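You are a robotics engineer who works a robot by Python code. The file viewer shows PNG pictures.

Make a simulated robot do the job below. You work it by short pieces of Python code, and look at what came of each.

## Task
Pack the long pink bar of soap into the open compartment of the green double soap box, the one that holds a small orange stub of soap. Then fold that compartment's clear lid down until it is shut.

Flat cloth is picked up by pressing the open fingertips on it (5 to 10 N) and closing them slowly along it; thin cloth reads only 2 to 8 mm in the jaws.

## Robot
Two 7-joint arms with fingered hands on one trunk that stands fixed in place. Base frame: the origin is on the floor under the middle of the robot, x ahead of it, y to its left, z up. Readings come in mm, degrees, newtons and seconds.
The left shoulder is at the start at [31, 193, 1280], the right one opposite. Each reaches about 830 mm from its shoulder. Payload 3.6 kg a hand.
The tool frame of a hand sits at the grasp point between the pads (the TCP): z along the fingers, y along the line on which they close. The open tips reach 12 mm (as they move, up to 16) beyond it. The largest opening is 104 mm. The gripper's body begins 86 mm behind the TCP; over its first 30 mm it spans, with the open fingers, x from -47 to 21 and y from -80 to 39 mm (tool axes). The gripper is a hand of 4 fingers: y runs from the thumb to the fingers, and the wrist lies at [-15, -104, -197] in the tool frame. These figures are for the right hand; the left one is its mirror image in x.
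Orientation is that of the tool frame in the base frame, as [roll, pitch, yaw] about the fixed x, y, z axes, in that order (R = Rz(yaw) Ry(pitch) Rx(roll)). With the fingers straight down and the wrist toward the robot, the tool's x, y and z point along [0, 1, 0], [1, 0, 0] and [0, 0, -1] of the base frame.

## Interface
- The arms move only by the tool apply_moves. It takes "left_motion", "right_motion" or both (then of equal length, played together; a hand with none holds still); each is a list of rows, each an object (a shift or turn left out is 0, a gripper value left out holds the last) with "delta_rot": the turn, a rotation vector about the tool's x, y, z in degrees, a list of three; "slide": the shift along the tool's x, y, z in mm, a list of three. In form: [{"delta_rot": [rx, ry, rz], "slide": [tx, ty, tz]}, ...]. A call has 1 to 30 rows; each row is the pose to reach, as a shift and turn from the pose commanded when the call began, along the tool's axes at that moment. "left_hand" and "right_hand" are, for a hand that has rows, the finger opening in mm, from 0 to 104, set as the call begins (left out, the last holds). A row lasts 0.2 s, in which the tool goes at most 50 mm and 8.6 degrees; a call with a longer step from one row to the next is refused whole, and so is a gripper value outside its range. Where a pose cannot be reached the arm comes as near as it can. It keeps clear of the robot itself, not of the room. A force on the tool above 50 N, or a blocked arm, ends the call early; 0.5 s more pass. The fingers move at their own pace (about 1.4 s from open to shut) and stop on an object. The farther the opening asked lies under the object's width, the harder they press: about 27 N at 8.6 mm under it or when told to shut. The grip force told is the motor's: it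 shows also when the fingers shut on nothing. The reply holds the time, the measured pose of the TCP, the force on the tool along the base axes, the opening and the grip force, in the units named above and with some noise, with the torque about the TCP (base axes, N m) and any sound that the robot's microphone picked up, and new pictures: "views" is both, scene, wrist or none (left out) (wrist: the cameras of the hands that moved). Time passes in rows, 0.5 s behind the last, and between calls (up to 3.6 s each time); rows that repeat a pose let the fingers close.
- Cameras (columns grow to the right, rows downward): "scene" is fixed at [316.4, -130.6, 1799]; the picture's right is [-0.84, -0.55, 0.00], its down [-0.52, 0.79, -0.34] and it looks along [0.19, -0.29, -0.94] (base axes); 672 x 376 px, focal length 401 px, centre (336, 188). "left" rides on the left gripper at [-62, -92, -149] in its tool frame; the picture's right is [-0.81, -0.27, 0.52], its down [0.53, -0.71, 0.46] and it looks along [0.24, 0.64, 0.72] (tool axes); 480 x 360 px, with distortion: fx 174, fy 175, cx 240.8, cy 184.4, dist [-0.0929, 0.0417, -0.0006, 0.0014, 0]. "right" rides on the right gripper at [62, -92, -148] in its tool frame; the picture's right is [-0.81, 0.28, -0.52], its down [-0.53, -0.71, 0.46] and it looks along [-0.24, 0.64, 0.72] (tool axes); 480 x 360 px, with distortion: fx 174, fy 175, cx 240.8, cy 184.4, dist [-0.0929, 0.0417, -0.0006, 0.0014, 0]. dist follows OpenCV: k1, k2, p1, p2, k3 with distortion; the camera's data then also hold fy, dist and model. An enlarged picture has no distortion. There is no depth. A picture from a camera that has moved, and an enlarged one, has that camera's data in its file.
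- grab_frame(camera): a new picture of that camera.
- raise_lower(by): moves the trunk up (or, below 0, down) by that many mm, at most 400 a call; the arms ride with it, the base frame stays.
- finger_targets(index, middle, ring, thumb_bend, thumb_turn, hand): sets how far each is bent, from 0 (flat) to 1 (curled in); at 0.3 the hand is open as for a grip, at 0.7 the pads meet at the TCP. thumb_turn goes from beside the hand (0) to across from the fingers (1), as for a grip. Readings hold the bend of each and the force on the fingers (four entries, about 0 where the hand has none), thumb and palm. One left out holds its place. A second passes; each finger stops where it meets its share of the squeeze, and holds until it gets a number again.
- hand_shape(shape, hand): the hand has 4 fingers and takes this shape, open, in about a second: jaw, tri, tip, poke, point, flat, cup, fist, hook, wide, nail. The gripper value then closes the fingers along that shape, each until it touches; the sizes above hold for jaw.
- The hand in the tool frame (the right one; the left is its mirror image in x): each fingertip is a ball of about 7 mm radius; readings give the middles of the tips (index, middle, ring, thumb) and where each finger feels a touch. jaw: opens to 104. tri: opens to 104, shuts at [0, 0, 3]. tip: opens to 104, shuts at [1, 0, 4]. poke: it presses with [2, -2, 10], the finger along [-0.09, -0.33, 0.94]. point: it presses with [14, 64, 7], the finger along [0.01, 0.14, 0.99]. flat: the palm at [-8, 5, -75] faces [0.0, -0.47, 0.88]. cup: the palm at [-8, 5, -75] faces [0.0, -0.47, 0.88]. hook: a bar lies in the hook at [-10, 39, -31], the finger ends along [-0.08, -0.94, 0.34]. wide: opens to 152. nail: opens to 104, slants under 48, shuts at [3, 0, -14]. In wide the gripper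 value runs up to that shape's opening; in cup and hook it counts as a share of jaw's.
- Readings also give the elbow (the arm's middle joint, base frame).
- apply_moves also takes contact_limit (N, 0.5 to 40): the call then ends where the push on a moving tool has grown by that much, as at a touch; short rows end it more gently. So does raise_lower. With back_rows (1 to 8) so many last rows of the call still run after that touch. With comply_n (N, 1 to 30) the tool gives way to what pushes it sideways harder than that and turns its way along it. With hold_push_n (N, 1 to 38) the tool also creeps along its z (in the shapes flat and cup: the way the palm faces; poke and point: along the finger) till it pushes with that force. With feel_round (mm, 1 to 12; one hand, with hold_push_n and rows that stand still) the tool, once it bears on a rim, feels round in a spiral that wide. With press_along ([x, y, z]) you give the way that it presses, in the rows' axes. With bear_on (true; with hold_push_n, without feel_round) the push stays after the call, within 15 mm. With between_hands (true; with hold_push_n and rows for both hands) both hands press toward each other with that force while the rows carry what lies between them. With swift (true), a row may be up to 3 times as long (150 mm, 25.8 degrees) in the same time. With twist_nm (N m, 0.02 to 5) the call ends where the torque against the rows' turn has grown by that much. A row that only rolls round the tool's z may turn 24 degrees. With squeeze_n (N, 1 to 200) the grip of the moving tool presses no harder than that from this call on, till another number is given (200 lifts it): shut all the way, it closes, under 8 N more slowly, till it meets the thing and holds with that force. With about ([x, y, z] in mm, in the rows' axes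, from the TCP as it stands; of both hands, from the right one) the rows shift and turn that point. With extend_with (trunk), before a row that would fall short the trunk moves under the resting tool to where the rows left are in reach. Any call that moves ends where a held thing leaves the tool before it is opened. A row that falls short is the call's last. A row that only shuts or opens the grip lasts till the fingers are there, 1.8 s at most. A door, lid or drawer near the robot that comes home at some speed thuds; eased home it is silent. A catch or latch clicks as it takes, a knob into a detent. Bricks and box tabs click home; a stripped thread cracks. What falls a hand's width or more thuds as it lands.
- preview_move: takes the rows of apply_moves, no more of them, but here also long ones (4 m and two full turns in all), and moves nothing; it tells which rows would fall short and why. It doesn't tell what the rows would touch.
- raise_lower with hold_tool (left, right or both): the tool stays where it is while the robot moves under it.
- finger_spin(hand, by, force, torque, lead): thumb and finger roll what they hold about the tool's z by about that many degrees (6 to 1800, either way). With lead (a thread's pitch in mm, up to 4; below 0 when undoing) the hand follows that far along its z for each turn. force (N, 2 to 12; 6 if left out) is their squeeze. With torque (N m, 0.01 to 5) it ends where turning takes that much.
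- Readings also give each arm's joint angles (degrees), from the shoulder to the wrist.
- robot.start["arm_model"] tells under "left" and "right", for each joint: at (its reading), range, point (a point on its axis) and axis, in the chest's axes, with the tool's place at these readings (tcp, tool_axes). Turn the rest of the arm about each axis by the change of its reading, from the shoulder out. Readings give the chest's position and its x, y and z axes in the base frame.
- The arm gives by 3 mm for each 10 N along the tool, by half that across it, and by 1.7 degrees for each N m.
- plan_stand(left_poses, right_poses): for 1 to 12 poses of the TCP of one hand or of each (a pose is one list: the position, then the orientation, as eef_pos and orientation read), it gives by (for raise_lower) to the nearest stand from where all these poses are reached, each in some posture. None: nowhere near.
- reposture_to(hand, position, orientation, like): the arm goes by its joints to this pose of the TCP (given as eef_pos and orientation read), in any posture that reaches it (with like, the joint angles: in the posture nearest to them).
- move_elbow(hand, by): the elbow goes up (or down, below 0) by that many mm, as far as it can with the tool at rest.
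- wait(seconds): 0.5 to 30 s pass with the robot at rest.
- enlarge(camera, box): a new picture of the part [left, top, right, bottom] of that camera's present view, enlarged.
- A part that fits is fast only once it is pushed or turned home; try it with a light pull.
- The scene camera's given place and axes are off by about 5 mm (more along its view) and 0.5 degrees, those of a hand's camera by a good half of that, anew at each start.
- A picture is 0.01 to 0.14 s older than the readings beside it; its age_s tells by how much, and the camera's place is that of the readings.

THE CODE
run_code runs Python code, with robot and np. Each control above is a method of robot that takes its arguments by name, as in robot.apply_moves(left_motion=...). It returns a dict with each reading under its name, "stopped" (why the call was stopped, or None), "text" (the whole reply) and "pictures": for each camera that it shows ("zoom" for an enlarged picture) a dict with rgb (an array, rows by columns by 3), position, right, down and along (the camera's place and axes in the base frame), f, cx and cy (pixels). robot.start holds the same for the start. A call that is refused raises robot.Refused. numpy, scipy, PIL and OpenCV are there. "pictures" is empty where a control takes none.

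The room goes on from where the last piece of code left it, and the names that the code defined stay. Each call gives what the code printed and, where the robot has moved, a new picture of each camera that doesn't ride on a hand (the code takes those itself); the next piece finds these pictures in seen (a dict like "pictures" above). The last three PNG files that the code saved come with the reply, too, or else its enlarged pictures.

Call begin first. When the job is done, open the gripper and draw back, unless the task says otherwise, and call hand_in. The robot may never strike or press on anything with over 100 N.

Request:
begin()

```text
The code runs in /workdir/runs/start0.
clock: 0.0
left_eef_pos: [290.3, -9.1, 1248.6]
left_orientation: [180.0, 0.0, 90.0]
left_contact_force: [0.8, 0.8, 0.3]
left_wrist_torque: [0.01, -0.02, 0.01]
left_opening: 103.9
left_gripper_force: 0.1
left_shape: jaw
left_bend: [0.3, 0.3, 0.3, 0.3, 0.97]
left_finger forces: [0.0, 0.1, 0.0, 0.0, 0.0, 0.0]
left_fingertips: [[-6.2, 57.9, 2.3], [11.4, 59.1, 4.2], [27.9, 59.9, -0.4], [-0.6, -59.1, 1.3]]
left_joint angles: [134.2, 20.6, -74.7, 132.9, -86.7, 104.0, -68.2]
left_elbow: [290.5, 277.1, 1434.1]
right_eef_pos: [330.9, -353.7, 1146.1]
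right_orientation: [180.0, 0.0, 90.1]
right_contact_force: [0.1, 0.2, 0.1]
right_wrist_torque: [-0.02, 0.0, -0.02]
right_opening: 103.6
right_gripper_force: 0.1
right_shape: jaw
right_bend: [0.3, 0.3, 0.3, 0.3, 0.97]
right_finger forces: [0.1, 0.0, 0.0, 0.1, 0.0, 0.0]
right_fingertips: [[6.7, 57.5, 3.4], [-10.9, 58.9, 3.6], [-27.7, 59.2, 0.0], [-0.5, -59.0, 1.7]]
right_joint angles: [39.4, 130.9, -33.1, 137.9, 89.6, -30.0, 39.8]
right_elbow: [-27.8, -441.3, 1466.8]
trunk travel left (down, up): [-502.0, 34.0]
chest position: [12.7, -0.9, 1285.4]
chest axes: [[0.9667, 0.0002, -0.2561], [-0.0002, 1.0, 0.0], [0.2561, 0.0001, 0.9667]]
at 0 s; pictures: scene
```

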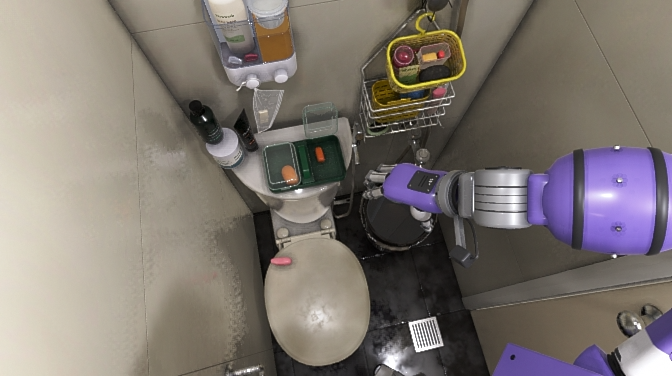

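```python
import numpy as np, cv2
from PIL import Image
print(robot.start.keys())
print(robot.start["arm_model"])
for k,v in robot.start['pictures'].items():
    print(k,{a:b for a,b in v.items() if a!='rgb'})
r=robot.enlarge(camera='scene',box=[230,80,380,210])
z1=r['pictures']['zoom']
print(r['text'])
print({a:b for a,b in z1.items() if a!='rgb'}, z1['rgb'].shape)
Image.fromarray(z1['rgb']).save('z1.png')
r=robot.enlarge(camera='scene',box=[240,225,330,295])
z2=r['pictures']['zoom']
Image.fromarray(z2['rgb']).save('z2.png')
L=robot.grab_frame(camera='left')['pictures']['left']
R=robot.grab_frame(camera='right')['pictures']['right']
Image.fromarray(np.hstack([L['rgb'],R['rgb']])).resize((1920,720),Image.LANCZOS).save('w.png')
print({a:b for a,b in L.items() if a!='rgb'})
print({a:b for a,b in R.items() if a!='rgb'})
```

```text
dict_keys(['stopped', 'text', 'clock', 'left_eef_pos', 'left_orientation', 'left_contact_force', 'left_wrist_torque', 'left_opening', 'left_gripper_force', 'left_shape', 'left_bend', 'left_finger forces', 'left_fingertips', 'left_joint angles', 'left_elbow', 'right_eef_pos', 'right_orientation', 'right_contact_force', 'right_wrist_torque', 'right_opening', 'right_gripper_force', 'right_shape', 'right_bend', 'right_finger forces', 'right_fingertips', 'right_joint angles', 'right_elbow', 'trunk travel left (down, up)', 'chest position', 'chest axes', 'pictures', 'arm_model'])
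{'left': {'at': [134.22, 20.56, -74.74, 132.93, -86.68, 104.04, -68.16], 'range': [[-66.0, 170.0], [-23.0, 147.0], [-147.0, 147.0], [2.0, 144.0], [-164.0, 164.0], [-115.0, 115.0], [-172.0, 172.0]], 'point': [[20.0, 124.6, 0.0], [20.0, 192.6, 0.0], [82.8, 225.5, 61.1], [231.1, 275.8, 216.1], [208.5, 182.4, 226.2], [127.4, 6.0, 200.0], [170.7, 6.0, 166.0]], 'axis': [[0.0, -1.0, 0.0], [-0.6974, 0.0, 0.7166], [-0.671, -0.3511, -0.653], [0.7391, -0.2464, -0.6269], [0.4136, 0.9006, 0.1336], [0.5736, -0.3718, 0.7299], [-0.7862, 0.0001, 0.6179]], 'slides': [False, False, False, False, False, False, False], 'tcp': [278.9, -9.0, 36.1], 'tool_axes': [[-0.0001, 1.0, -0.0003], [0.9667, 0.0002, 0.2561], [0.2561, -0.0003, -0.9667]]}, 'right': {'at': [39.37, 130.95, -33.07, 137.86, 89.64, -30.01, 39.77], 'range': [[-66.0, 170.0], [-23.0, 147.0], [-147.0, 147.0], [2.0, 144.0], [-164.0, 164.0], [-115.0, 115.0], [-172.0, 172.0]], 'point': [[20.0, -124.6, 0.0], [20.0, -192.6, 0.0], [-18.9, -263.3, 47.4], [-83.2, -438.7, 164.3], [13.0, -431.7, 157.3], [192.8, -369.0, 111.7], [236.1, -369.0, 77.8]], 'axis': [[0.0, -1.0, 0.0], [-0.7731, 0.0, -0.6343], [-0.4157, -0.7553, 0.5066], [0.0203, 0.5492, 0.8355], [0.9183, 0.3201, -0.2328], [0.3954, -0.7685, 0.503], [0.7863, 0.0002, -0.6178]], 'slides': [False, False, False, False, False, False, False], 'tcp': [344.3, -354.0, -52.2], 'tool_axes': [[-0.0002, 1.0, 0.0], [0.9666, 0.0002, 0.2562], [0.2562, 0.0001, -0.9666]]}}
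scene {'position': array([ 316.4, -130.6, 1799. ]), 'right': array([-0.8361, -0.5486,  0.    ]), 'down': array([-0.5157,  0.7858, -0.3414]), 'along': array([ 0.1873, -0.2854, -0.9399]), 'f': 400.6, 'cx': 336.0, 'cy': 188.0, 'age_s': 0.108}
right {'position': array([ 237.2, -291.5, 1293.5]), 'right': array([ 0.276 , -0.8111,  0.5158]), 'down': array([-0.7135, -0.5324, -0.4555]), 'along': array([ 0.644 , -0.2423, -0.7256]), 'f': 174.0, 'cx': 240.8, 'cy': 184.4, 'fy': 175.0, 'dist': array([-0.0929,  0.0417, -0.0006,  0.0014,  0.    ]), 'model': 'radial', 'age_s': 0.051}
left {'position': array([ 199.3,  -71.5, 1395.9]), 'right': array([-0.2753, -0.8111, -0.516 ]), 'down': array([-0.7137,  0.5321, -0.4555]), 'along': array([ 0.644 ,  0.2429, -0.7254]), 'f': 174.0, 'cx': 240.8, 'cy': 184.4, 'fy': 175.0, 'dist': array([-0.0929,  0.0417, -0.0006,  0.0014,  0.    ]), 'model': 'radial', 'age_s': 0.046}
2.89 times; it has an f, cx and cy of its own
{'position': array([ 316.4, -130.6, 1799. ]), 'right': array([-0.8361, -0.5486,  0.    ]), 'down': array([-0.5157,  0.7858, -0.3414]), 'along': array([ 0.1873, -0.2854, -0.9399]), 'f': 1158.6, 'cx': 425.7, 'cy': 312.4, 'age_s': 0.108} (376, 672, 3)
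{'position': array([ 199.3,  -71.5, 1395.9]), 'right': array([-0.2753, -0.8111, -0.516 ]), 'down': array([-0.7137,  0.5321, -0.4555]), 'along': array([ 0.644 ,  0.2429, -0.7254]), 'f': 174.0, 'cx': 240.8, 'cy': 184.4, 'fy': 175.0, 'dist': array([-0.0929,  0.0417, -0.0006,  0.0014,  0.    ]), 'model': 'radial', 'age_s': 0.046}
{'position': array([ 237.2, -291.5, 1293.5]), 'right': array([ 0.276 , -0.8111,  0.5158]), 'down': array([-0.7135, -0.5324, -0.4555]), 'along': array([ 0.644 , -0.2423, -0.7256]), 'f': 174.0, 'cx': 240.8, 'cy': 184.4, 'fy': 175.0, 'dist': array([-0.0929,  0.0417, -0.0006,  0.0014,  0.    ]), 'model': 'radial', 'age_s': 0.051}
at 0 s; pictures: z1.png, z2.png, w.png
```

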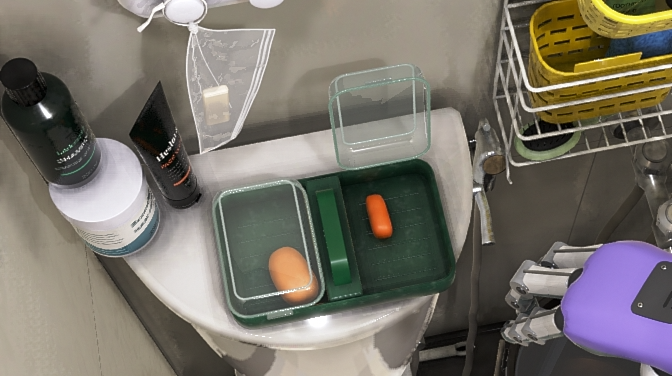

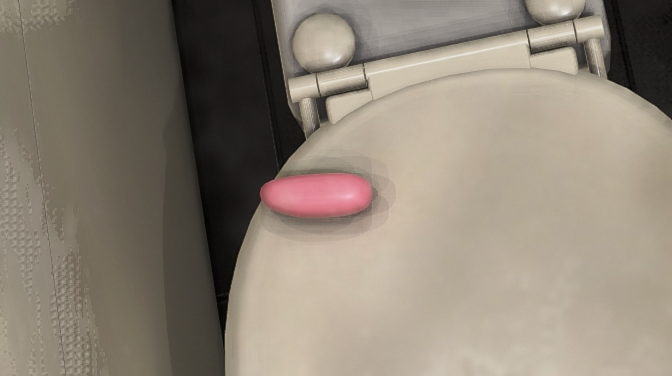

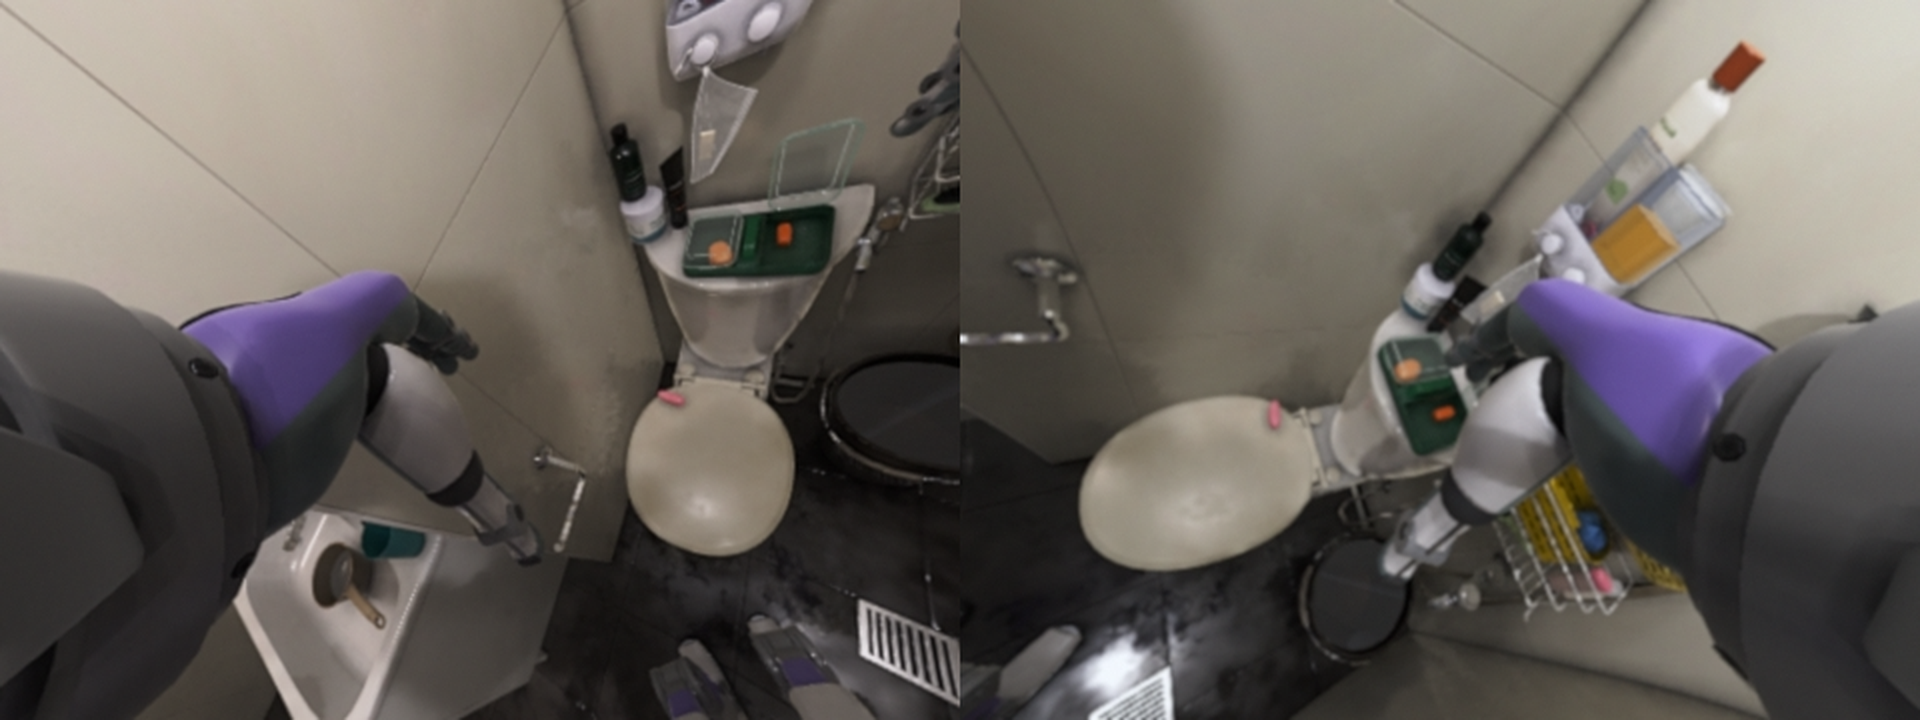

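```python
from scipy.spatial.transform import Rotation as Rot
def ray(c,u,v):
    fx=c['f']; fy=c.get('fy',fx)
    if 'dist' in c and c['dist'] is not None:
        K=np.array([[fx,0,c['cx']],[0,fy,c['cy']],[0,0,1.]])
        p=cv2.undistortPointsIter(np.array([[[u,v]]],float),K,np.array(c['dist'],float),None,None,(3,100,1e-9))[0,0]
    else: p=np.array([(u-c['cx'])/fx,(v-c['cy'])/fy])
    d=p[0]*np.array(c['right'])+p[1]*np.array(c['down'])+np.array(c['along'])
    return np.array(c['position'],float),d/np.linalg.norm(d)
def proj(c,P):
    P=np.atleast_2d(np.array(P,float))-np.array(c['position'])
    X=np.stack([P@c['right'],P@c['down'],P@c['along']],1)
    fx=c['f']; fy=c.get('fy',fx)
    K=np.array([[fx,0,c['cx']],[0,fy,c['cy']],[0,0,1.]])
    d=np.array(c['dist'],float) if 'dist' in c and c['dist'] is not None else np.zeros(5)
    return cv2.projectPoints(X,np.zeros(3),np.zeros(3),K,d)[0][:,0]
def tri(*obs):
    A=np.zeros((3,3));b=np.zeros(3);rs=[]
    for c,u,v in obs:
        o,d=ray(c,u,v);M=np.eye(3)-np.outer(d,d);A+=M;b+=M@o;rs.append((o,M))
    P=np.linalg.solve(A,b)
    return P.round(1),[round(float(np.linalg.norm(M@(P-o))),1) for o,M in rs]
def onz(c,u,v,z):
    o,d=ray(c,u,v);return (o+d*(z-o[2])/d[2]).round(1)
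S0=robot.start['pictures']['scene']
print('pink',tri((z2,317,195),(L,671/2,398/2),(R,(1275-960)/2,414/2)))
print('stub',tri((z1,379,215),(L,784/2,234/2),(R,(1444-960)/2,414/2)))
print('peach',tri((z1,291,273),(L,720/2,252/2),(R,(1408-960)/2,371/2)))
def enl(cam,box,name=None):
    z=robot.enlarge(camera=cam,box=[int(b) for b in box])['pictures']['zoom']
    if name: Image.fromarray(z['rgb']).save(name)
    return z
zl=enl('left',[320,40,453,150],'a.png')
zs=enl('scene',[255,95,360,200],'b.png')
zr=enl('right',[180,150,280,240],'c.png')
```

```text
pink (array([ 599.3, -222.4,  406.5]), [4.3, 4.4, 8.6])
stub (array([ 612. , -503.2,  774.8]), [2.9, 5.4, 5.8])
peach (array([ 642.7, -402.1,  790.4]), [2.6, 6.8, 7.5])
at 0 s; pictures: a.png, b.png, c.png
```

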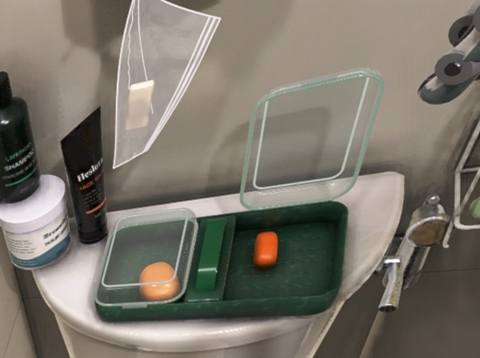

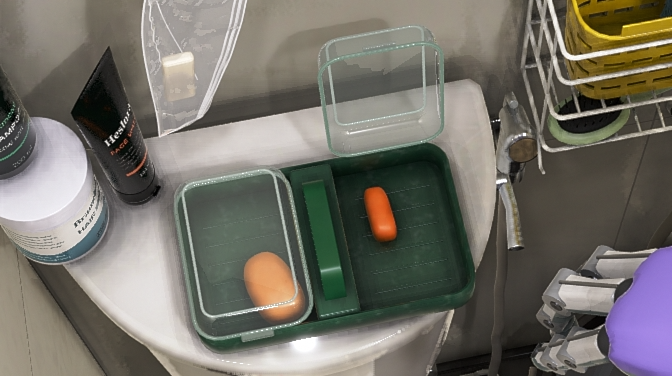

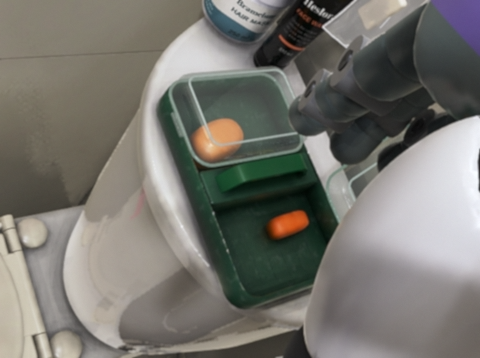

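```python
print('stub',tri((zs,381,213),(zl,266,249),(zr,288,224)))
print('peach',tri((zs,271,285),(zl,159,281),(zr,218,139)))
print('handle front',tri((zs,335,297),(zl,205,286),(zr,221,182)))
for n,p in dict(fr=(474,295),br=(441,142),bl=(174,182),fl=(198,348),mid_b=(333,163),mid_f=(358,313)).items():
    print(n,onz(zs,*p,800))
print('lid top L',tri((zs,322,45),(zl,260,98)))
print('lid top R',tri((zs,442,33),(zl,383,72)))
print('lid bot L',tri((zs,331,153),(zl,242,205)))
print('lid bot R',tri((zs,443,137),(zl,352,193)))
print('cistern right back',tri((zs,480,80),(zl,403,172)))
print('tube top',tri((zs,108,48),(zl,100,107)))
print('bag bottom',tri((zs,160,136),(zl,114,168)))
print('sprayer',tri((zs,514,248),(zl,387,309)))
for p in [(252,213),(271,340),(352,195),(420,160),(470,310),(363,215)]:
    print(p,onz(S0,*p,0))
for p in [(265,290),(370,290),(320,365),(315,238)]:
    print(p,onz(S0,*p,400))
Image.fromarray(S0['rgb']).resize((2016,1128),Image.LANCZOS).save('s.png')
```

```text
stub (array([ 610.5, -501.8,  776.9]), [2.5, 5.0, 5.5])
peach (array([ 642.2, -401.3,  790.7]), [2.7, 5.4, 6.0])
handle front (array([ 592.6, -416.9,  803.6]), [3.1, 5.5, 6.0])
fr [ 509.6 -474.   800. ]
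br [ 600.4 -567.5  800. ]
bl [ 753.5 -425.8  800. ]
fl [ 657.2 -326.9  800. ]
mid_b [ 660.3 -506.4  800. ]
mid_f [ 574.  -414.5  800. ]
lid top L (array([ 678. , -532.8,  920.2]), [0.0, 0.0])
lid top R (array([ 610.7, -583.4,  926.9]), [0.4, 0.4])
lid bot L (array([ 660.2, -509.3,  813.7]), [2.4, 2.4])
lid bot R (array([ 595.6, -567.3,  814.6]), [2.5, 2.5])
cistern right back (array([ 611.4, -644.4,  773.6]), [1.2, 1.2])
tube top (array([ 788.2, -441.1,  944.2]), [1.7, 1.7])
bag bottom (array([ 739.3, -420.9,  898.9]), [1.3, 1.3])
sprayer (array([ 522.9, -566.8,  693.2]), [3.1, 3.1])
(252, 213) [ 934.8 -357.7    0. ]
(271, 340) [530.5  40.6   0. ]
(352, 195) [ 592. -689.    0.]
(420, 160) [  410.7 -1024.9     0. ]
(470, 310) [-113.5 -526.3    0. ]
(363, 215) [ 496.1 -633.9    0. ]
(265, 290) [ 594.6 -114.4  400. ]
(370, 290) [ 296.  -310.3  400. ]
(320, 365) [307.2 -23.2 400. ]
(315, 238) [ 553.9 -356.4  400. ]
at 0 s; pictures: none, as the robot has not moved
```

View /workdir/runs/start0/s.png

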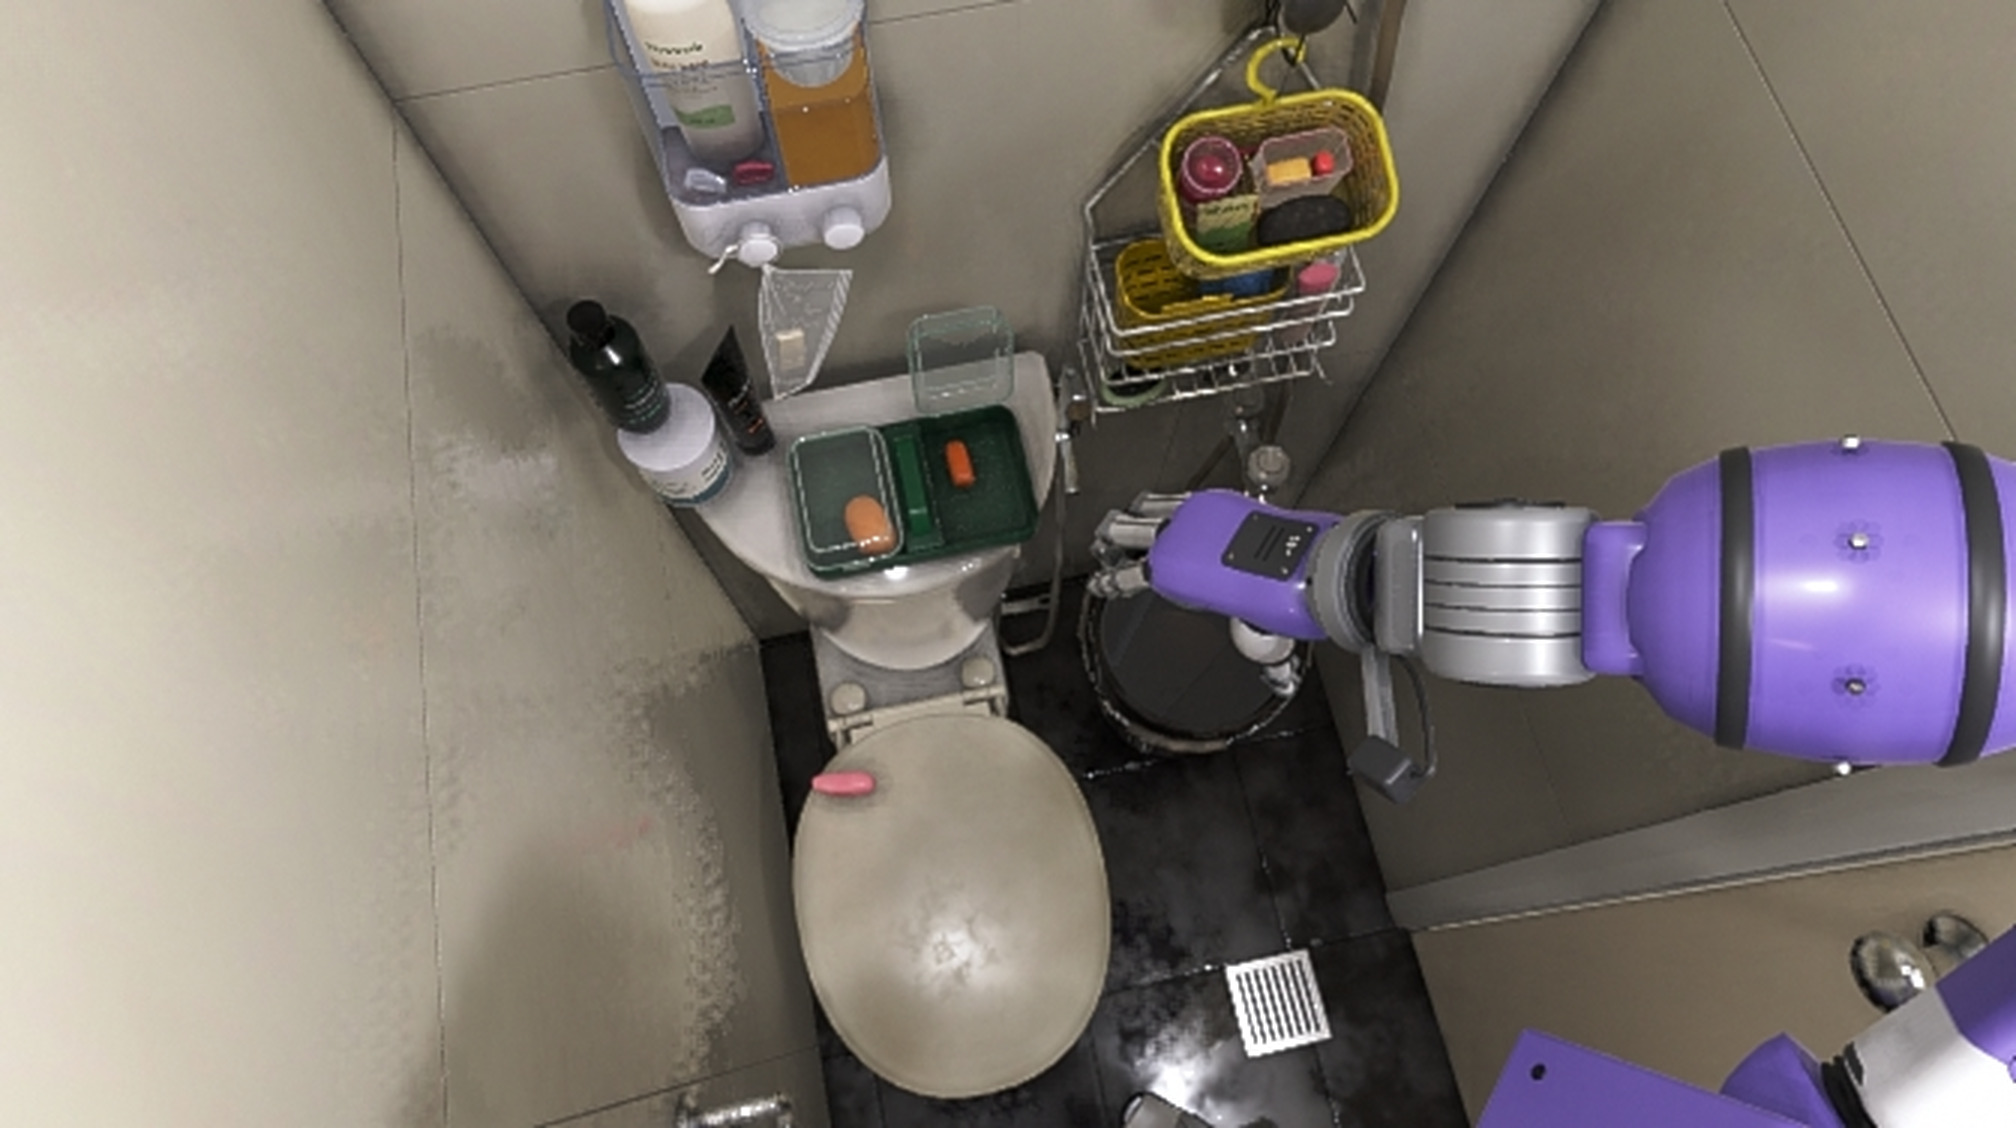

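```python
Image.fromarray(L['rgb']).resize((1920,1440),Image.LANCZOS).save('L.png')
def room(P):
    P=np.array(P,float); return np.array([P[0]*0.7071+P[1]*0.7071,P[0]*0.7071-P[1]*0.7071,P[2]]).round(0)
for p in [(330,181),(307,280),(285,280),(272,329),(265,355)]:
    P=onz(L,*p,0);print(p,P,room(P))
for p in [(252,213),(271,340),(352,195),(436,222),(470,310),(490,372)]:
    P=onz(S0,*p,0);print(p,P,room(P))
for yaw in (33,45,90,135):
    print(yaw,robot.plan_stand(right_poses=[[599,-222,410,180,0,yaw]])['text'])
    print(yaw,'L',robot.plan_stand(left_poses=[[599,-222,410,180,0,yaw]])['text'])
    print(yaw,'box',robot.plan_stand(right_poses=[[570,-480,790,180,0,yaw]])['text'])
zl2=enl('left',[100,200,313,360],'a.png')
```

```text
(330, 181) [ 926.7 -343.1    0. ] [413. 898.   0.]
(307, 280) [354.4 193.4   0. ] [387. 114.   0.]
(285, 280) [412.  341.9   0. ] [533.  50.   0.]
(272, 329) [168.1 562.7   0. ] [ 517. -279.    0.]
(265, 355) [ 55.5 668.6   0. ] [ 512. -434.    0.]
(252, 213) [ 934.8 -357.7    0. ] [408. 914.   0.]
(271, 340) [530.5  40.6   0. ] [404. 346.   0.]
(352, 195) [ 592. -689.    0.] [-69. 906.   0.]
(436, 222) [ 195.4 -791.     0. ] [-421.  697.    0.]
(470, 310) [-113.5 -526.3    0. ] [-452.  292.    0.]
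(490, 372) [-292.1 -352.7    0. ] [-456.   43.    0.]
33 by: -400.0
33 L by: -500.0
33 box by: -200.0
45 by: -400.0
45 L by: -500.0
45 box by: -200.0
90 by: -400.0
90 L by: -500.0
90 box by: -300.0
135 by: -400.0
135 L by: None
135 box by: -400.0
at 0 s; pictures: scene, L.png, a.png
```

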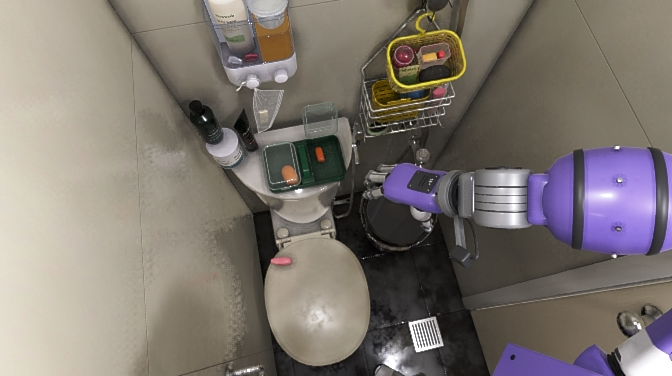

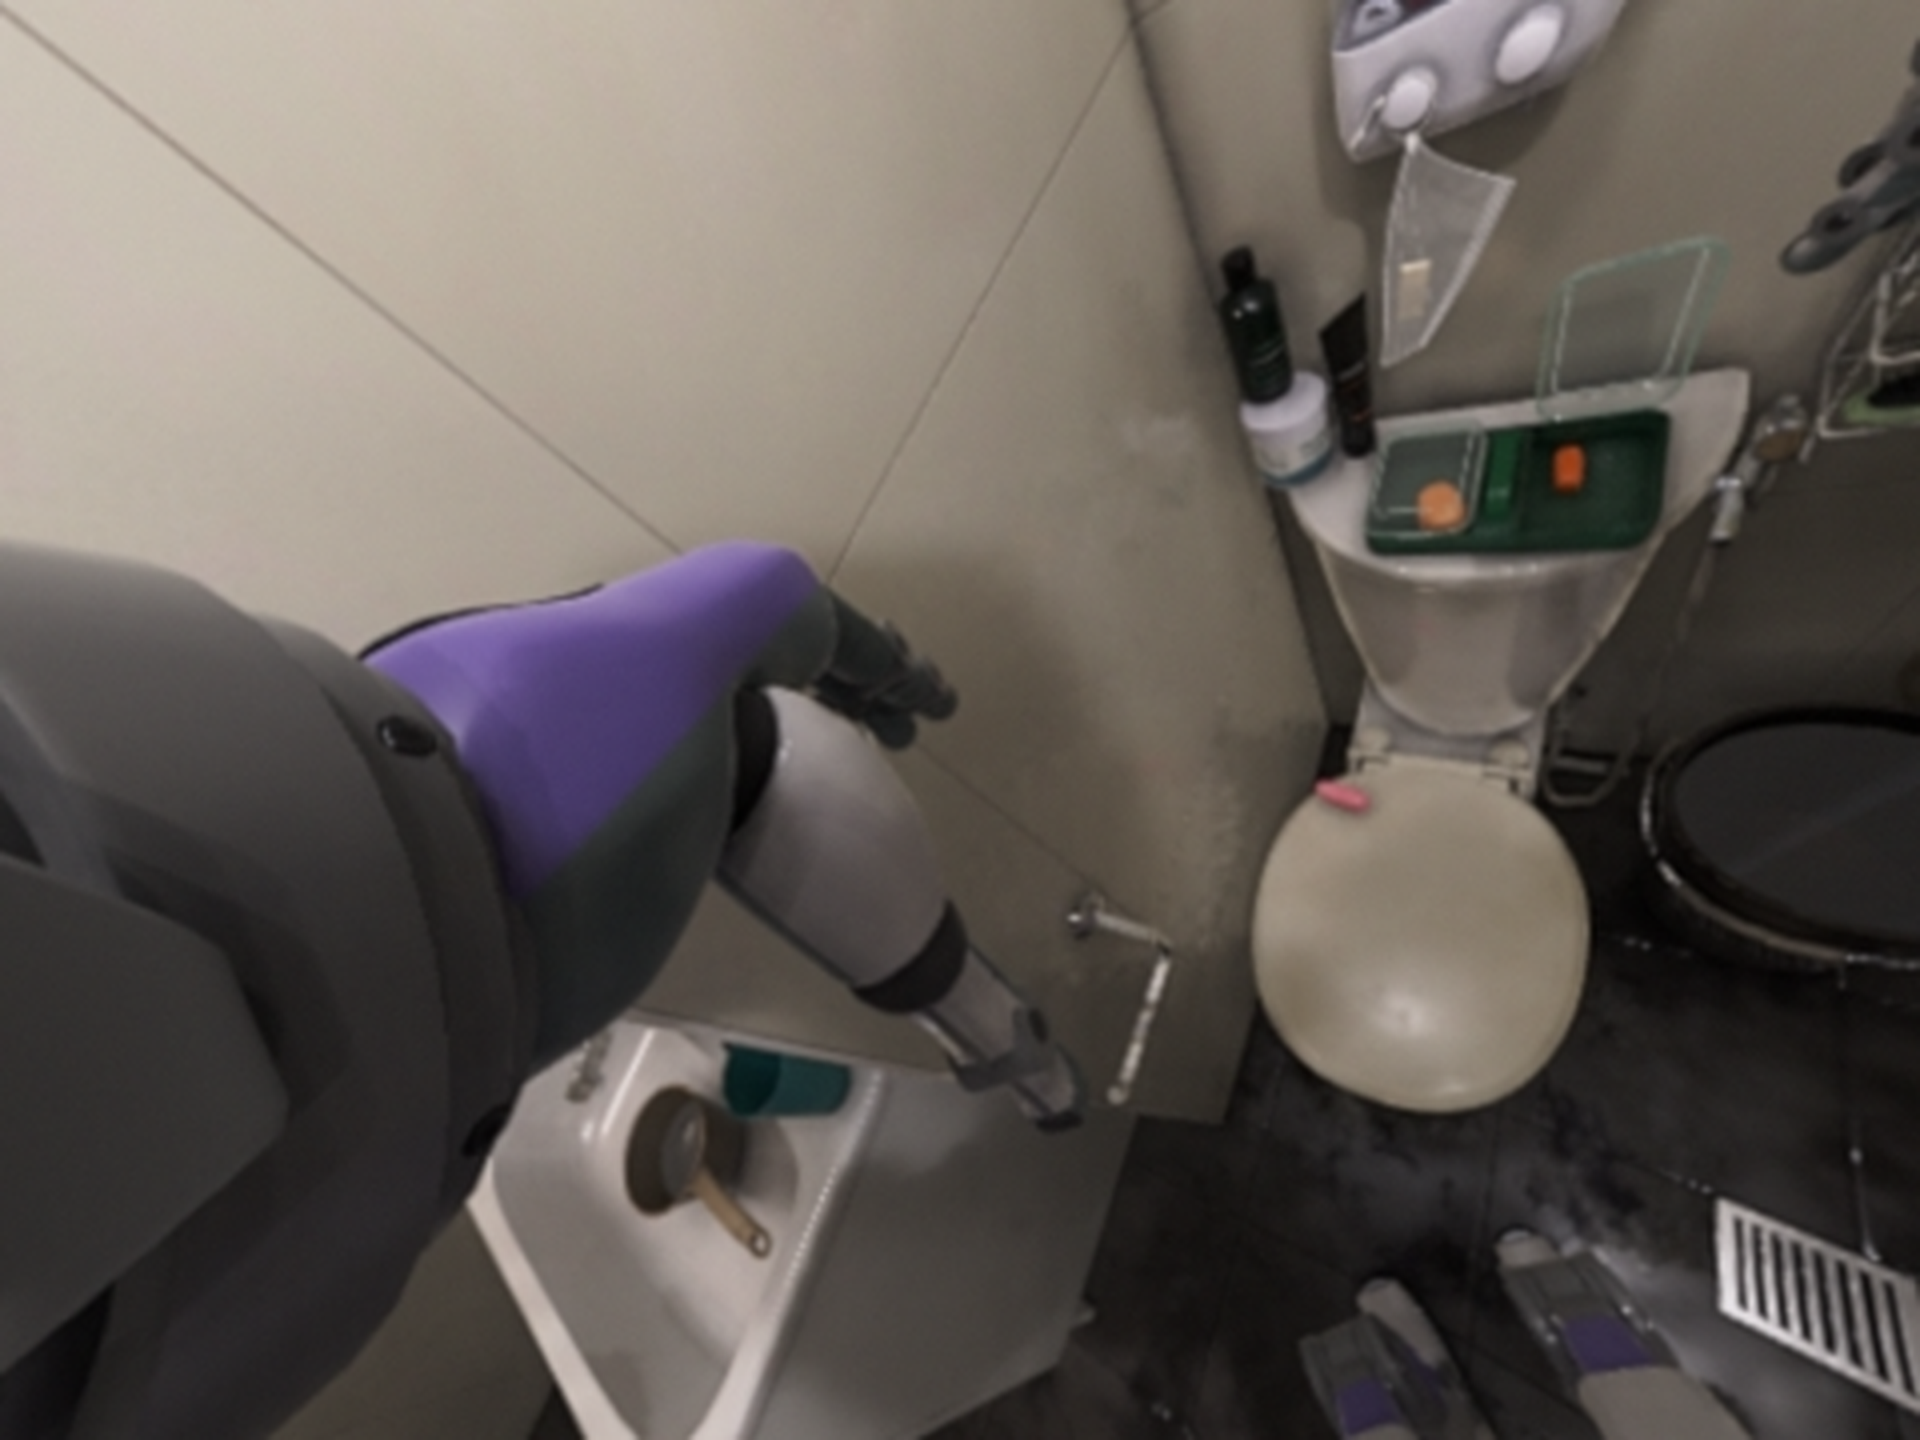

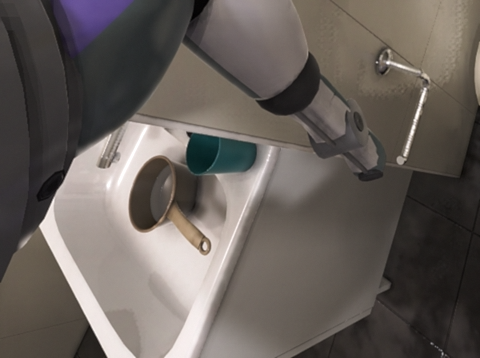

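```python
AM=robot.start['arm_model']
st=dict(robot.start)
def upd(r):
    for k,v in r.items():
        if k not in('pictures',): st[k]=v
    return r
def chest(s=None):
    s=s or st
    return np.array(s['chest position']),np.array(s['chest axes']).T
def fk(h,q,ch=None):
    m=AM[h]; cp,cR=ch or chest()
    Rm=np.eye(3);t=np.zeros(3);pts=[]
    for i in range(7):
        p=np.array(m['point'][i]);ax=np.array(m['axis'][i]);ax=ax/np.linalg.norm(ax)
        pts.append(Rm@p+t)
        Ri=Rot.from_rotvec(ax*np.radians(q[i]-m['at'][i])).as_matrix()
        t=t+Rm@(p-Ri@p);Rm=Rm@Ri
    tcp=Rm@np.array(m['tcp'])+t
    TR=Rm@np.array(m['tool_axes']).T
    return np.array([cR@p+cp for p in pts]),cR@tcp+cp,cR@TR
def rpy(Rm): return Rot.from_matrix(Rm).as_euler('xyz',degrees=True)
def RM(o): return Rot.from_euler('xyz',o,degrees=True).as_matrix()
np.set_printoptions(suppress=True,precision=1,linewidth=160)
for h in('left','right'):
    pts,tcp,TR=fk(h,st[h+'_joint angles'])
    print(h,tcp,rpy(TR));print(np.hstack([pts,[room(p) for p in pts]]))
for q in ([0,0,0,2,0,0,0],[0,0,0,90,0,0,0],[0,10,0,90,90,0,0],[-30,10,0,120,0,0,0],[0,10,40,90,0,0,0]):
  for h in('left','right'):
    pts,tcp,TR=fk(h,q);print(h,q,'elb',pts[3],'wr',pts[5],'tcp',tcp,rpy(TR))
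print(robot.preview_move(right_motion=[{'slide':[0,0,100]}])['text'])
```

```text
left [ 291.7  -10.  1249.1] [-180.     0.1   90. ]
[[  32.   123.7 1280.3  110.   -65.  1280. ]
 [  32.   191.7 1280.3  158.  -113.  1280. ]
 [ 108.3  224.7 1323.2  235.   -82.  1323. ]
 [ 291.4  275.2 1435.   401.    11.  1435. ]
 [ 272.2  181.8 1450.7  321.    64.  1451. ]
 [ 187.3    5.3 1446.4  136.   129.  1446. ]
 [ 220.4    5.2 1402.4  160.   152.  1402. ]]
right [ 332.2 -354.5 1146.6] [180.   -0.1  90.1]
[[  32.1 -125.5 1280.3  -66.   111.  1280. ]
 [  32.1 -193.5 1280.3 -114.   159.  1280. ]
 [   6.6 -264.3 1336.  -182.   192.  1336. ]
 [ -25.6 -439.8 1465.3 -329.   293.  1465. ]
 [  65.6 -432.7 1433.9 -260.   352.  1434. ]
 [ 227.7 -369.7 1343.8 -100.   422.  1344. ]
 [ 260.9 -369.7 1299.9  -77.   446.  1300. ]]
left [0, 0, 0, 2, 0, 0, 0] elb [-19.7 191.7 971.2] wr [-112.2  191.7  696.9] tcp [-195.6  176.7  489.8] [-130.2   -0.    90. ]
right [0, 0, 0, 2, 0, 0, 0] elb [ -19.7 -193.5  971.2] wr [-112.1 -193.4  696.8] tcp [-195.5 -178.5  489.8] [-130.2   -0.    90. ]
left [0, 0, 0, 90, 0, 0, 0] elb [-19.7 191.7 971.2] wr [251.3 191.8 869.2] tcp [455.3 176.9 778.6] [141.8   0.   90. ]
right [0, 0, 0, 90, 0, 0, 0] elb [ -19.7 -193.5  971.2] wr [ 251.3 -193.4  869.2] tcp [ 455.3 -178.4  778.7] [141.8  -0.   90. ]
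left [0, 10, 0, 90, 90, 0, 0] elb [-18.5 245.8 975.8] wr [252.6 251.  874.1] tcp [467.8 213.7 826. ] [-176.2   72.2  145.5]
right [0, 10, 0, 90, 90, 0, 0] elb [ -18.5 -247.7  975.8] wr [ 252.6 -252.6  874.3] tcp [ 467.8 -215.3  826.1] [-176.2  -72.2   34.5]
left [-30, 10, 0, 120, 0, 0, 0] elb [-164.   245.8 1041.8] wr [105.7 225.4 938.5] tcp [307.  196.8 845.2] [142.3  -7.1  82.9]
right [-30, 10, 0, 120, 0, 0, 0] elb [-163.9 -247.7 1041.8] wr [ 105.7 -227.   938.6] tcp [ 307.1 -198.4  845.3] [142.3   7.1  97.1]
left [0, 10, 40, 90, 0, 0, 0] elb [-24.2 264.3 980.7] wr [189.8 451.8 927.4] tcp [359.2 586.2 869.9] [132.3 -17.  127.9]
right [0, 10, 40, 90, 0, 0, 0] elb [ -24.2 -266.1  980.7] wr [ 190.  -453.4  927.4] tcp [ 359.4 -587.8  870. ] [132.3  17.   52.1]
every row is in reach
right fingertips at the last pose, as now bent (base frame): [[389.0, -348.0, 1043.0], [390.0, -365.0, 1042.0], [390.0, -382.0, 1046.0], [272.0, -354.0, 1044.0]]
at 0 s; pictures: scene
```

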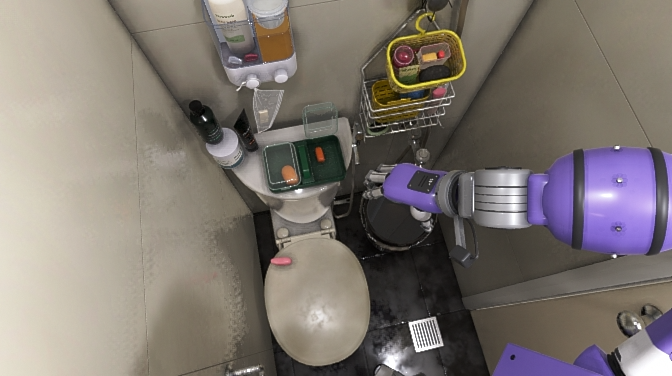

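```python
def roomf(P):
    P=np.array(P,float); return np.stack([P[...,0]*0.7071+P[...,1]*0.7071,P[...,0]*0.7071-P[...,1]*0.7071,P[...,2]],-1)
def base(a,b,z): return np.array([(a+b)*0.7071,(a-b)*0.7071,z])
# rack etc
print('basket rim FL',onz(S0,400,89,1150),room(onz(S0,400,89,1150)))
print('rack lower FL',tri((zs,541,169),(zl,446,243)))
print('holder',tri((S0,262,372),(L,1166/4,948/4)), )
BOX={'Lwall':([390,110,0],[1500,1500,2500]),'Rwall':([-900,-200,0],[-440,1500,2500]),'Bwall':([-900,900,0],[900,1500,2500]),
 'sink':([480,-330,0],[1100,114,950]),'holder':([315,130,560],[400,310,720]),'rack':([-260,740,820],[10,900,1500]),
 'cistern':([0,660,400],[400,900,780]),'toilet':([-10,225,0],[370,700,400]),'disp':([150,810,1020],[320,900,1500])}
def spheres(h,q,ch=None):
    pts,tcp,TR=fk(h,q,ch);sx=1 if h=='right' else -1;S=[]
    for t in np.linspace(0,1,6): S.append((pts[1]+(pts[3]-pts[1])*t,80-10*t,'upper'))
    for t in np.linspace(0,1,6): S.append((pts[3]+(pts[5]-pts[3])*t,72-20*t,'fore'))
    for p,rr,n in (([-15,-70,-150],45,'wrist'),([-12,-20,-95],50,'palm'),([-10,45,-40],35,'fing'),([0,-55,-30],25,'thumb'),([62,-92,-148],30,'cam')):
        p=np.array(p,float);p[0]*=sx;S.append((tcp+TR@p,rr,n))
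    return S
def clear(h,q,ch=None,skip=()):
    out={}
    for p,rr,n in spheres(h,q,ch):
        P=roomf(p)
        for k,(lo,hi) in BOX.items():
            if k in skip: continue
            d=np.linalg.norm(np.maximum(0,np.maximum(np.array(lo)-P,P-np.array(hi))))-rr
            if k not in out or d<out[k][0]: out[k]=(round(d),n)
    return sorted([(v[0],k,v[1]) for k,v in out.items()])[:3]
def pathcheck(h,qs,n=5,ch=None):
    for a,b in zip(qs[:-1],qs[1:]):
        a=np.array(a,float);b=np.array(b,float)
        for t in np.linspace(0,1,n)[1:]:
            q=a+(b-a)*t;pts,tcp,TR=fk(h,q,ch)
            print(q.round(0),'elb',pts[3].round(0),'wr',pts[5].round(0),'tcp',tcp.round(0),clear(h,q,ch)[:2])
        print()
print(clear('left',st['left_joint angles']),clear('right',st['right_joint angles']))
QL=[st['left_joint angles'],[115,42,-65,130,-70,85,-60],[80,55,-50,125,-40,55,-40],[35,50,-35,122,-20,30,-20],[-5,32,-20,120,0,10,0],[-35,18,-5,115,0,0,0]]
pathcheck('left',QL,3)
```

```text
basket rim FL [ 453.8 -560.9 1150. ] [ -76.  717. 1150.]
rack lower FL (array([ 533.5, -620.4,  738.8]), [2.8, 2.8])
holder (array([416.,  35., 757.]), [2.4, 2.4])
[(18, 'Lwall', 'fore'), (375, 'sink', 'upper'), (500, 'Rwall', 'cam')] [(39, 'Rwall', 'fore'), (181, 'rack', 'fing'), (284, 'disp', 'fing')]
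[125.  31. -70. 131. -78.  94. -64.] elb [ 293.  330. 1385.] wr [ 238.   54. 1451.] tcp [ 280.   -9. 1241.] [(22, 'Lwall', 'fore'), (347, 'sink', 'upper')]
[115.  42. -65. 130. -70.  85. -60.] elb [ 275.  381. 1336.] wr [ 281.  111. 1440.] tcp [ 278.   -5. 1249.] [(17, 'Lwall', 'fore'), (311, 'sink', 'upper')]

[ 98.  48. -58. 128. -55.  70. -50.] elb [ 257.  409. 1267.] wr [ 328.  158. 1391.] tcp [ 269.  -25. 1276.] [(-15, 'Lwall', 'fore'), (245, 'sink', 'fore')]
[ 80.  55. -50. 125. -40.  55. -40.] elb [ 219.  434. 1214.] wr [ 357.  208. 1329.] tcp [ 316.  -11. 1308.] [(-48, 'Lwall', 'fore'), (193, 'sink', 'fore')]

[ 58.  52. -42. 124. -30.  42. -30.] elb [ 187.  427. 1144.] wr [ 364.  215. 1231.] tcp [ 367.   -4. 1278.] [(-47, 'Lwall', 'fore'), (127, 'sink', 'fore')]
[ 35.  50. -35. 122. -20.  30. -20.] elb [ 128.  420. 1088.] wr [ 339.  226. 1132.] tcp [ 421.   28. 1195.] [(-30, 'Lwall', 'cam'), (94, 'sink', 'fore')]

[ 15.  41. -28. 121. -10.  20. -10.] elb [  59.  386. 1036.] wr [ 291.  214. 1050.] tcp [ 433.   49. 1101.] [(-7, 'Lwall', 'thumb'), (107, 'sink', 'fore')]
[ -5.  32. -20. 120.   0.  10.   0.] elb [ -34.  349. 1017.] wr [218. 209. 983.] tcp [401.  81. 975.] [(19, 'Lwall', 'palm'), (120, 'sink', 'palm')]

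[-20.  25. -12. 118.   0.   5.   0.] elb [-108.  318. 1030.] wr [149. 220. 939.] tcp [342. 129. 872.] [(23, 'Lwall', 'fing'), (115, 'holder', 'thumb')]
[-35.  18.  -5. 115.   0.   0.   0.] elb [-177.  286. 1066.] wr [ 63. 234. 912.] tcp [236. 183. 780.] [(62, 'Lwall', 'fing'), (103, 'holder', 'fing')]
at 0 s; pictures: none, as the robot has not moved
```

```python
from scipy.optimize import minimize, least_squares
BOX['holder']=([305,110,710],[400,310,800]); BOX['rack']=([-280,700,720],[-10,900,1500])
LO=np.array([b[0] for b in BOX.values()],float);HI=np.array([b[1] for b in BOX.values()],float)
def dists(h,q,ch=None):
    S=spheres(h,q,ch);P=np.array([s[0] for s in S]);rr=np.array([s[1] for s in S]);Pr=roomf(P)
    D=np.maximum(LO[None]-Pr[:,None],Pr[:,None]-HI[None])
    d=np.linalg.norm(np.maximum(D,0),axis=2)+np.minimum(D.max(2),0)-rr[:,None]
    cp,cR=ch or chest();Pc=(P-cp)@cR
    zc=np.clip(Pc[:,2],-500,60);ds=np.linalg.norm(Pc-np.stack([0*zc-20,0*zc,zc],1),axis=1)-130-rr
    return d.min(1),ds[4:]
rng=np.array(AM['left']['range'])
def optpath(h,q0,q1,N,init,want=90):
    def res(x):
        Q=np.vstack([q0,x.reshape(N,7),q1]);r=[(np.diff(Q,axis=0)*np.array([1,1,1,1,.6,.6,.5])).ravel()]
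        for q in Q[1:-1]:
            d,ds=dists(h,q);r+= [np.maximum(0,want-d)*0.7,np.maximum(0,30-ds)*1.0]
        return np.concatenate(r)
    s=least_squares(res,init.ravel(),bounds=(np.tile(rng[:,0]+5,N),np.tile(rng[:,1]-3,N)),max_nfev=25)
    return np.vstack([q0,s.x.reshape(N,7),q1])
q0=np.array(st['left_joint angles']);q1=np.array([-40,20,0,105,0,0,0.])
N=9
from scipy.interpolate import interp1d
I=interp1d(np.linspace(0,1,6),np.array([q0,[125,60,-65,138,-70,95,-60],[85,80,-50,138,-40,75,-40],[35,70,-35,135,-20,30,-20],[-15,45,-20,125,0,10,0],q1]),axis=0)(np.linspace(0,1,N+2)[1:-1])
import time;t0=time.time()
QP=optpath('left',q0,q1,N,I);print(time.time()-t0)
for q in QP:
    pts,tcp,TR=fk('left',q);d,ds=dists('left',q)
    print(q.round(0),'elb',pts[3].round(0),'wr',pts[5].round(0),'tcp',tcp.round(0),clear('left',q)[:1],round(ds.min()))
```

```text
5.646130323410034
[134.  21. -75. 133. -87. 104. -68.] elb [ 291.  275. 1435.] wr [ 187.    5. 1446.] tcp [ 292.  -10. 1249.] [(18, 'Lwall', 'fore')] 22
[129.  41. -57. 140. -66. 103. -60.] elb [ 255.  379. 1396.] wr [ 178.  115. 1486.] tcp [ 240.   58. 1278.] [(86, 'Lwall', 'fore')] 41
[114.  56. -46. 140. -48. 104. -51.] elb [ 220.  437. 1331.] wr [ 206.  185. 1473.] tcp [ 193.  110. 1263.] [(90, 'Lwall', 'fing')] 40
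[100.  70. -36. 141. -30. 107. -41.] elb [ 155.  479. 1293.] wr [ 213.  246. 1454.] tcp [ 142.  156. 1262.] [(81, 'Lwall', 'cam')] 49
[ 75.  90. -33. 133. -28. 108. -12.] elb [  56.  504. 1295.] wr [ 261.  328. 1400.] tcp [ 175.  209. 1232.] [(79, 'Lwall', 'cam')] 145
[ 48.  90. -33. 129. -25.  98.  -4.] elb [  61.  504. 1280.] wr [ 303.  344. 1284.] tcp [ 183.  187. 1178.] [(87, 'Lwall', 'fore')] 124
[ 23.  82. -31. 127. -21.  85.  -3.] elb [  65.  498. 1223.] wr [ 290.  332. 1149.] tcp [ 182.  137. 1122.] [(86, 'Lwall', 'wrist')] 86
[  2.  67. -26. 125. -17.  67.  -1.] elb [  29.  473. 1142.] wr [ 241.  299. 1051.] tcp [ 213.   80. 1087.] [(89, 'Lwall', 'wrist')] 72
[-16.  52. -19. 120. -12.  48.   1.] elb [ -48.  430. 1093.] wr [169. 284. 969.] tcp [261.  82. 998.] [(89, 'Lwall', 'thumb')] 135
[-33.  37. -10. 113.  -6.  28.   1.] elb [-136.  375. 1089.] wr [ 76. 284. 914.] tcp [247. 154. 852.] [(87, 'holder', 'thumb')] 117
[-40.  20.   0. 105.   0.   0.   0.] elb [-191.  298. 1088.] wr [  9. 283. 879.] tcp [151. 261. 707.] [(121, 'holder', 'fing')] 91
at 0 s; pictures: none, as the robot has not moved
```

```python
def goq(h,q,verbose=True):
    pts,tcp,TR=fk(h,q)
    r=upd(robot.reposture_to(hand=h,position=[float(x) for x in tcp],orientation=[float(x) for x in rpy(TR)],like=[float(x) for x in q]))
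    if verbose: print('t',r['clock'],r['stopped'],h,r[h+'_eef_pos'],r[h+'_orientation'],'q',r[h+'_joint angles'],'elb',r[h+'_elbow'],'F',r[h+'_contact_force'],'chest',r.get('chest position'))
    return r
def grab(cam,name=None,scale=2):
    p=robot.grab_frame(camera=cam)['pictures'][cam]
    if name:
        im=Image.fromarray(p['rgb']);im.resize((im.width*scale,im.height*scale),Image.LANCZOS).save(name)
    return p
r=goq('left',QP[1]);print(r['text'])
L1=grab('left','a.png')
if r['stopped'] is None and np.abs(np.array(r['left_joint angles'])-QP[1]).max()<10:
    r=goq('left',QP[2]);L2=grab('left','b.png')
```

```text
t 1.3 None left [239.1, 58.5, 1278.2] [-164.4, 14.9, 103.5] q [129.5, 41.7, -58.1, 139.5, -66.5, 101.7, -59.9] elb [251.9, 379.7, 1398.2] F [0.3, -0.1, -0.9] chest [13.0, -1.1, 1285.1]
clock: 1.3
left_eef_pos: [239.1, 58.5, 1278.2]
left_orientation: [-164.4, 14.9, 103.5]
left_contact_force: [0.3, -0.1, -0.9]
left_wrist_torque: [0.02, -0.01, 0.0]
left_opening: 104.0
left_gripper_force: 0.0
left_shape: jaw
left_bend: [0.3, 0.3, 0.3, 0.3, 0.97]
left_finger forces: [0.0, 0.0, 0.1, 0.1, 0.1, 0.1]
left_fingertips: [[-6.2, 57.9, 2.3], [11.4, 59.1, 4.2], [27.9, 59.9, -0.4], [-0.6, -59.1, 1.3]]
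left_joint angles: [129.5, 41.7, -58.1, 139.5, -66.5, 101.7, -59.9]
left_elbow: [251.9, 379.7, 1398.2]
right_eef_pos: [331.2, -353.8, 1145.9]
right_orientation: [180.0, 0.0, 90.1]
right_contact_force: [0.4, 0.6, -0.4]
right_wrist_torque: [0.04, 0.04, 0.0]
right_opening: 103.6
right_gripper_force: 0.0
right_shape: jaw
right_bend: [0.3, 0.3, 0.3, 0.3, 0.97]
right_finger forces: [0.0, 0.0, 0.0, 0.0, 0.0, 0.1]
right_fingertips: [[6.7, 57.5, 3.4], [-10.9, 58.9, 3.6], [-27.7, 59.2, 0.0], [-0.5, -59.0, 1.7]]
right_joint angles: [39.4, 131.0, -33.0, 137.9, 89.8, -30.0, 39.7]
right_elbow: [-27.8, -441.3, 1466.8]
trunk travel left (down, up): [-502.0, 34.0]
chest position: [13.0, -1.1, 1285.1]
chest axes: [[0.9664, 0.0001, -0.2571], [0.0, 1.0, 0.0002], [0.2571, -0.0002, 0.9664]]
t 2.5 None left [193.5, 108.3, 1263.1] [-138.4, 11.1, 123.7] q [117.9, 57.8, -51.7, 140.4, -47.6, 101.2, -52.9] elb [205.6, 445.1, 1341.2] F [0.1, 0.8, 0.5] chest [11.5, -1.0, 1285.3]
at 2 s; pictures: scene, a.png, b.png
```

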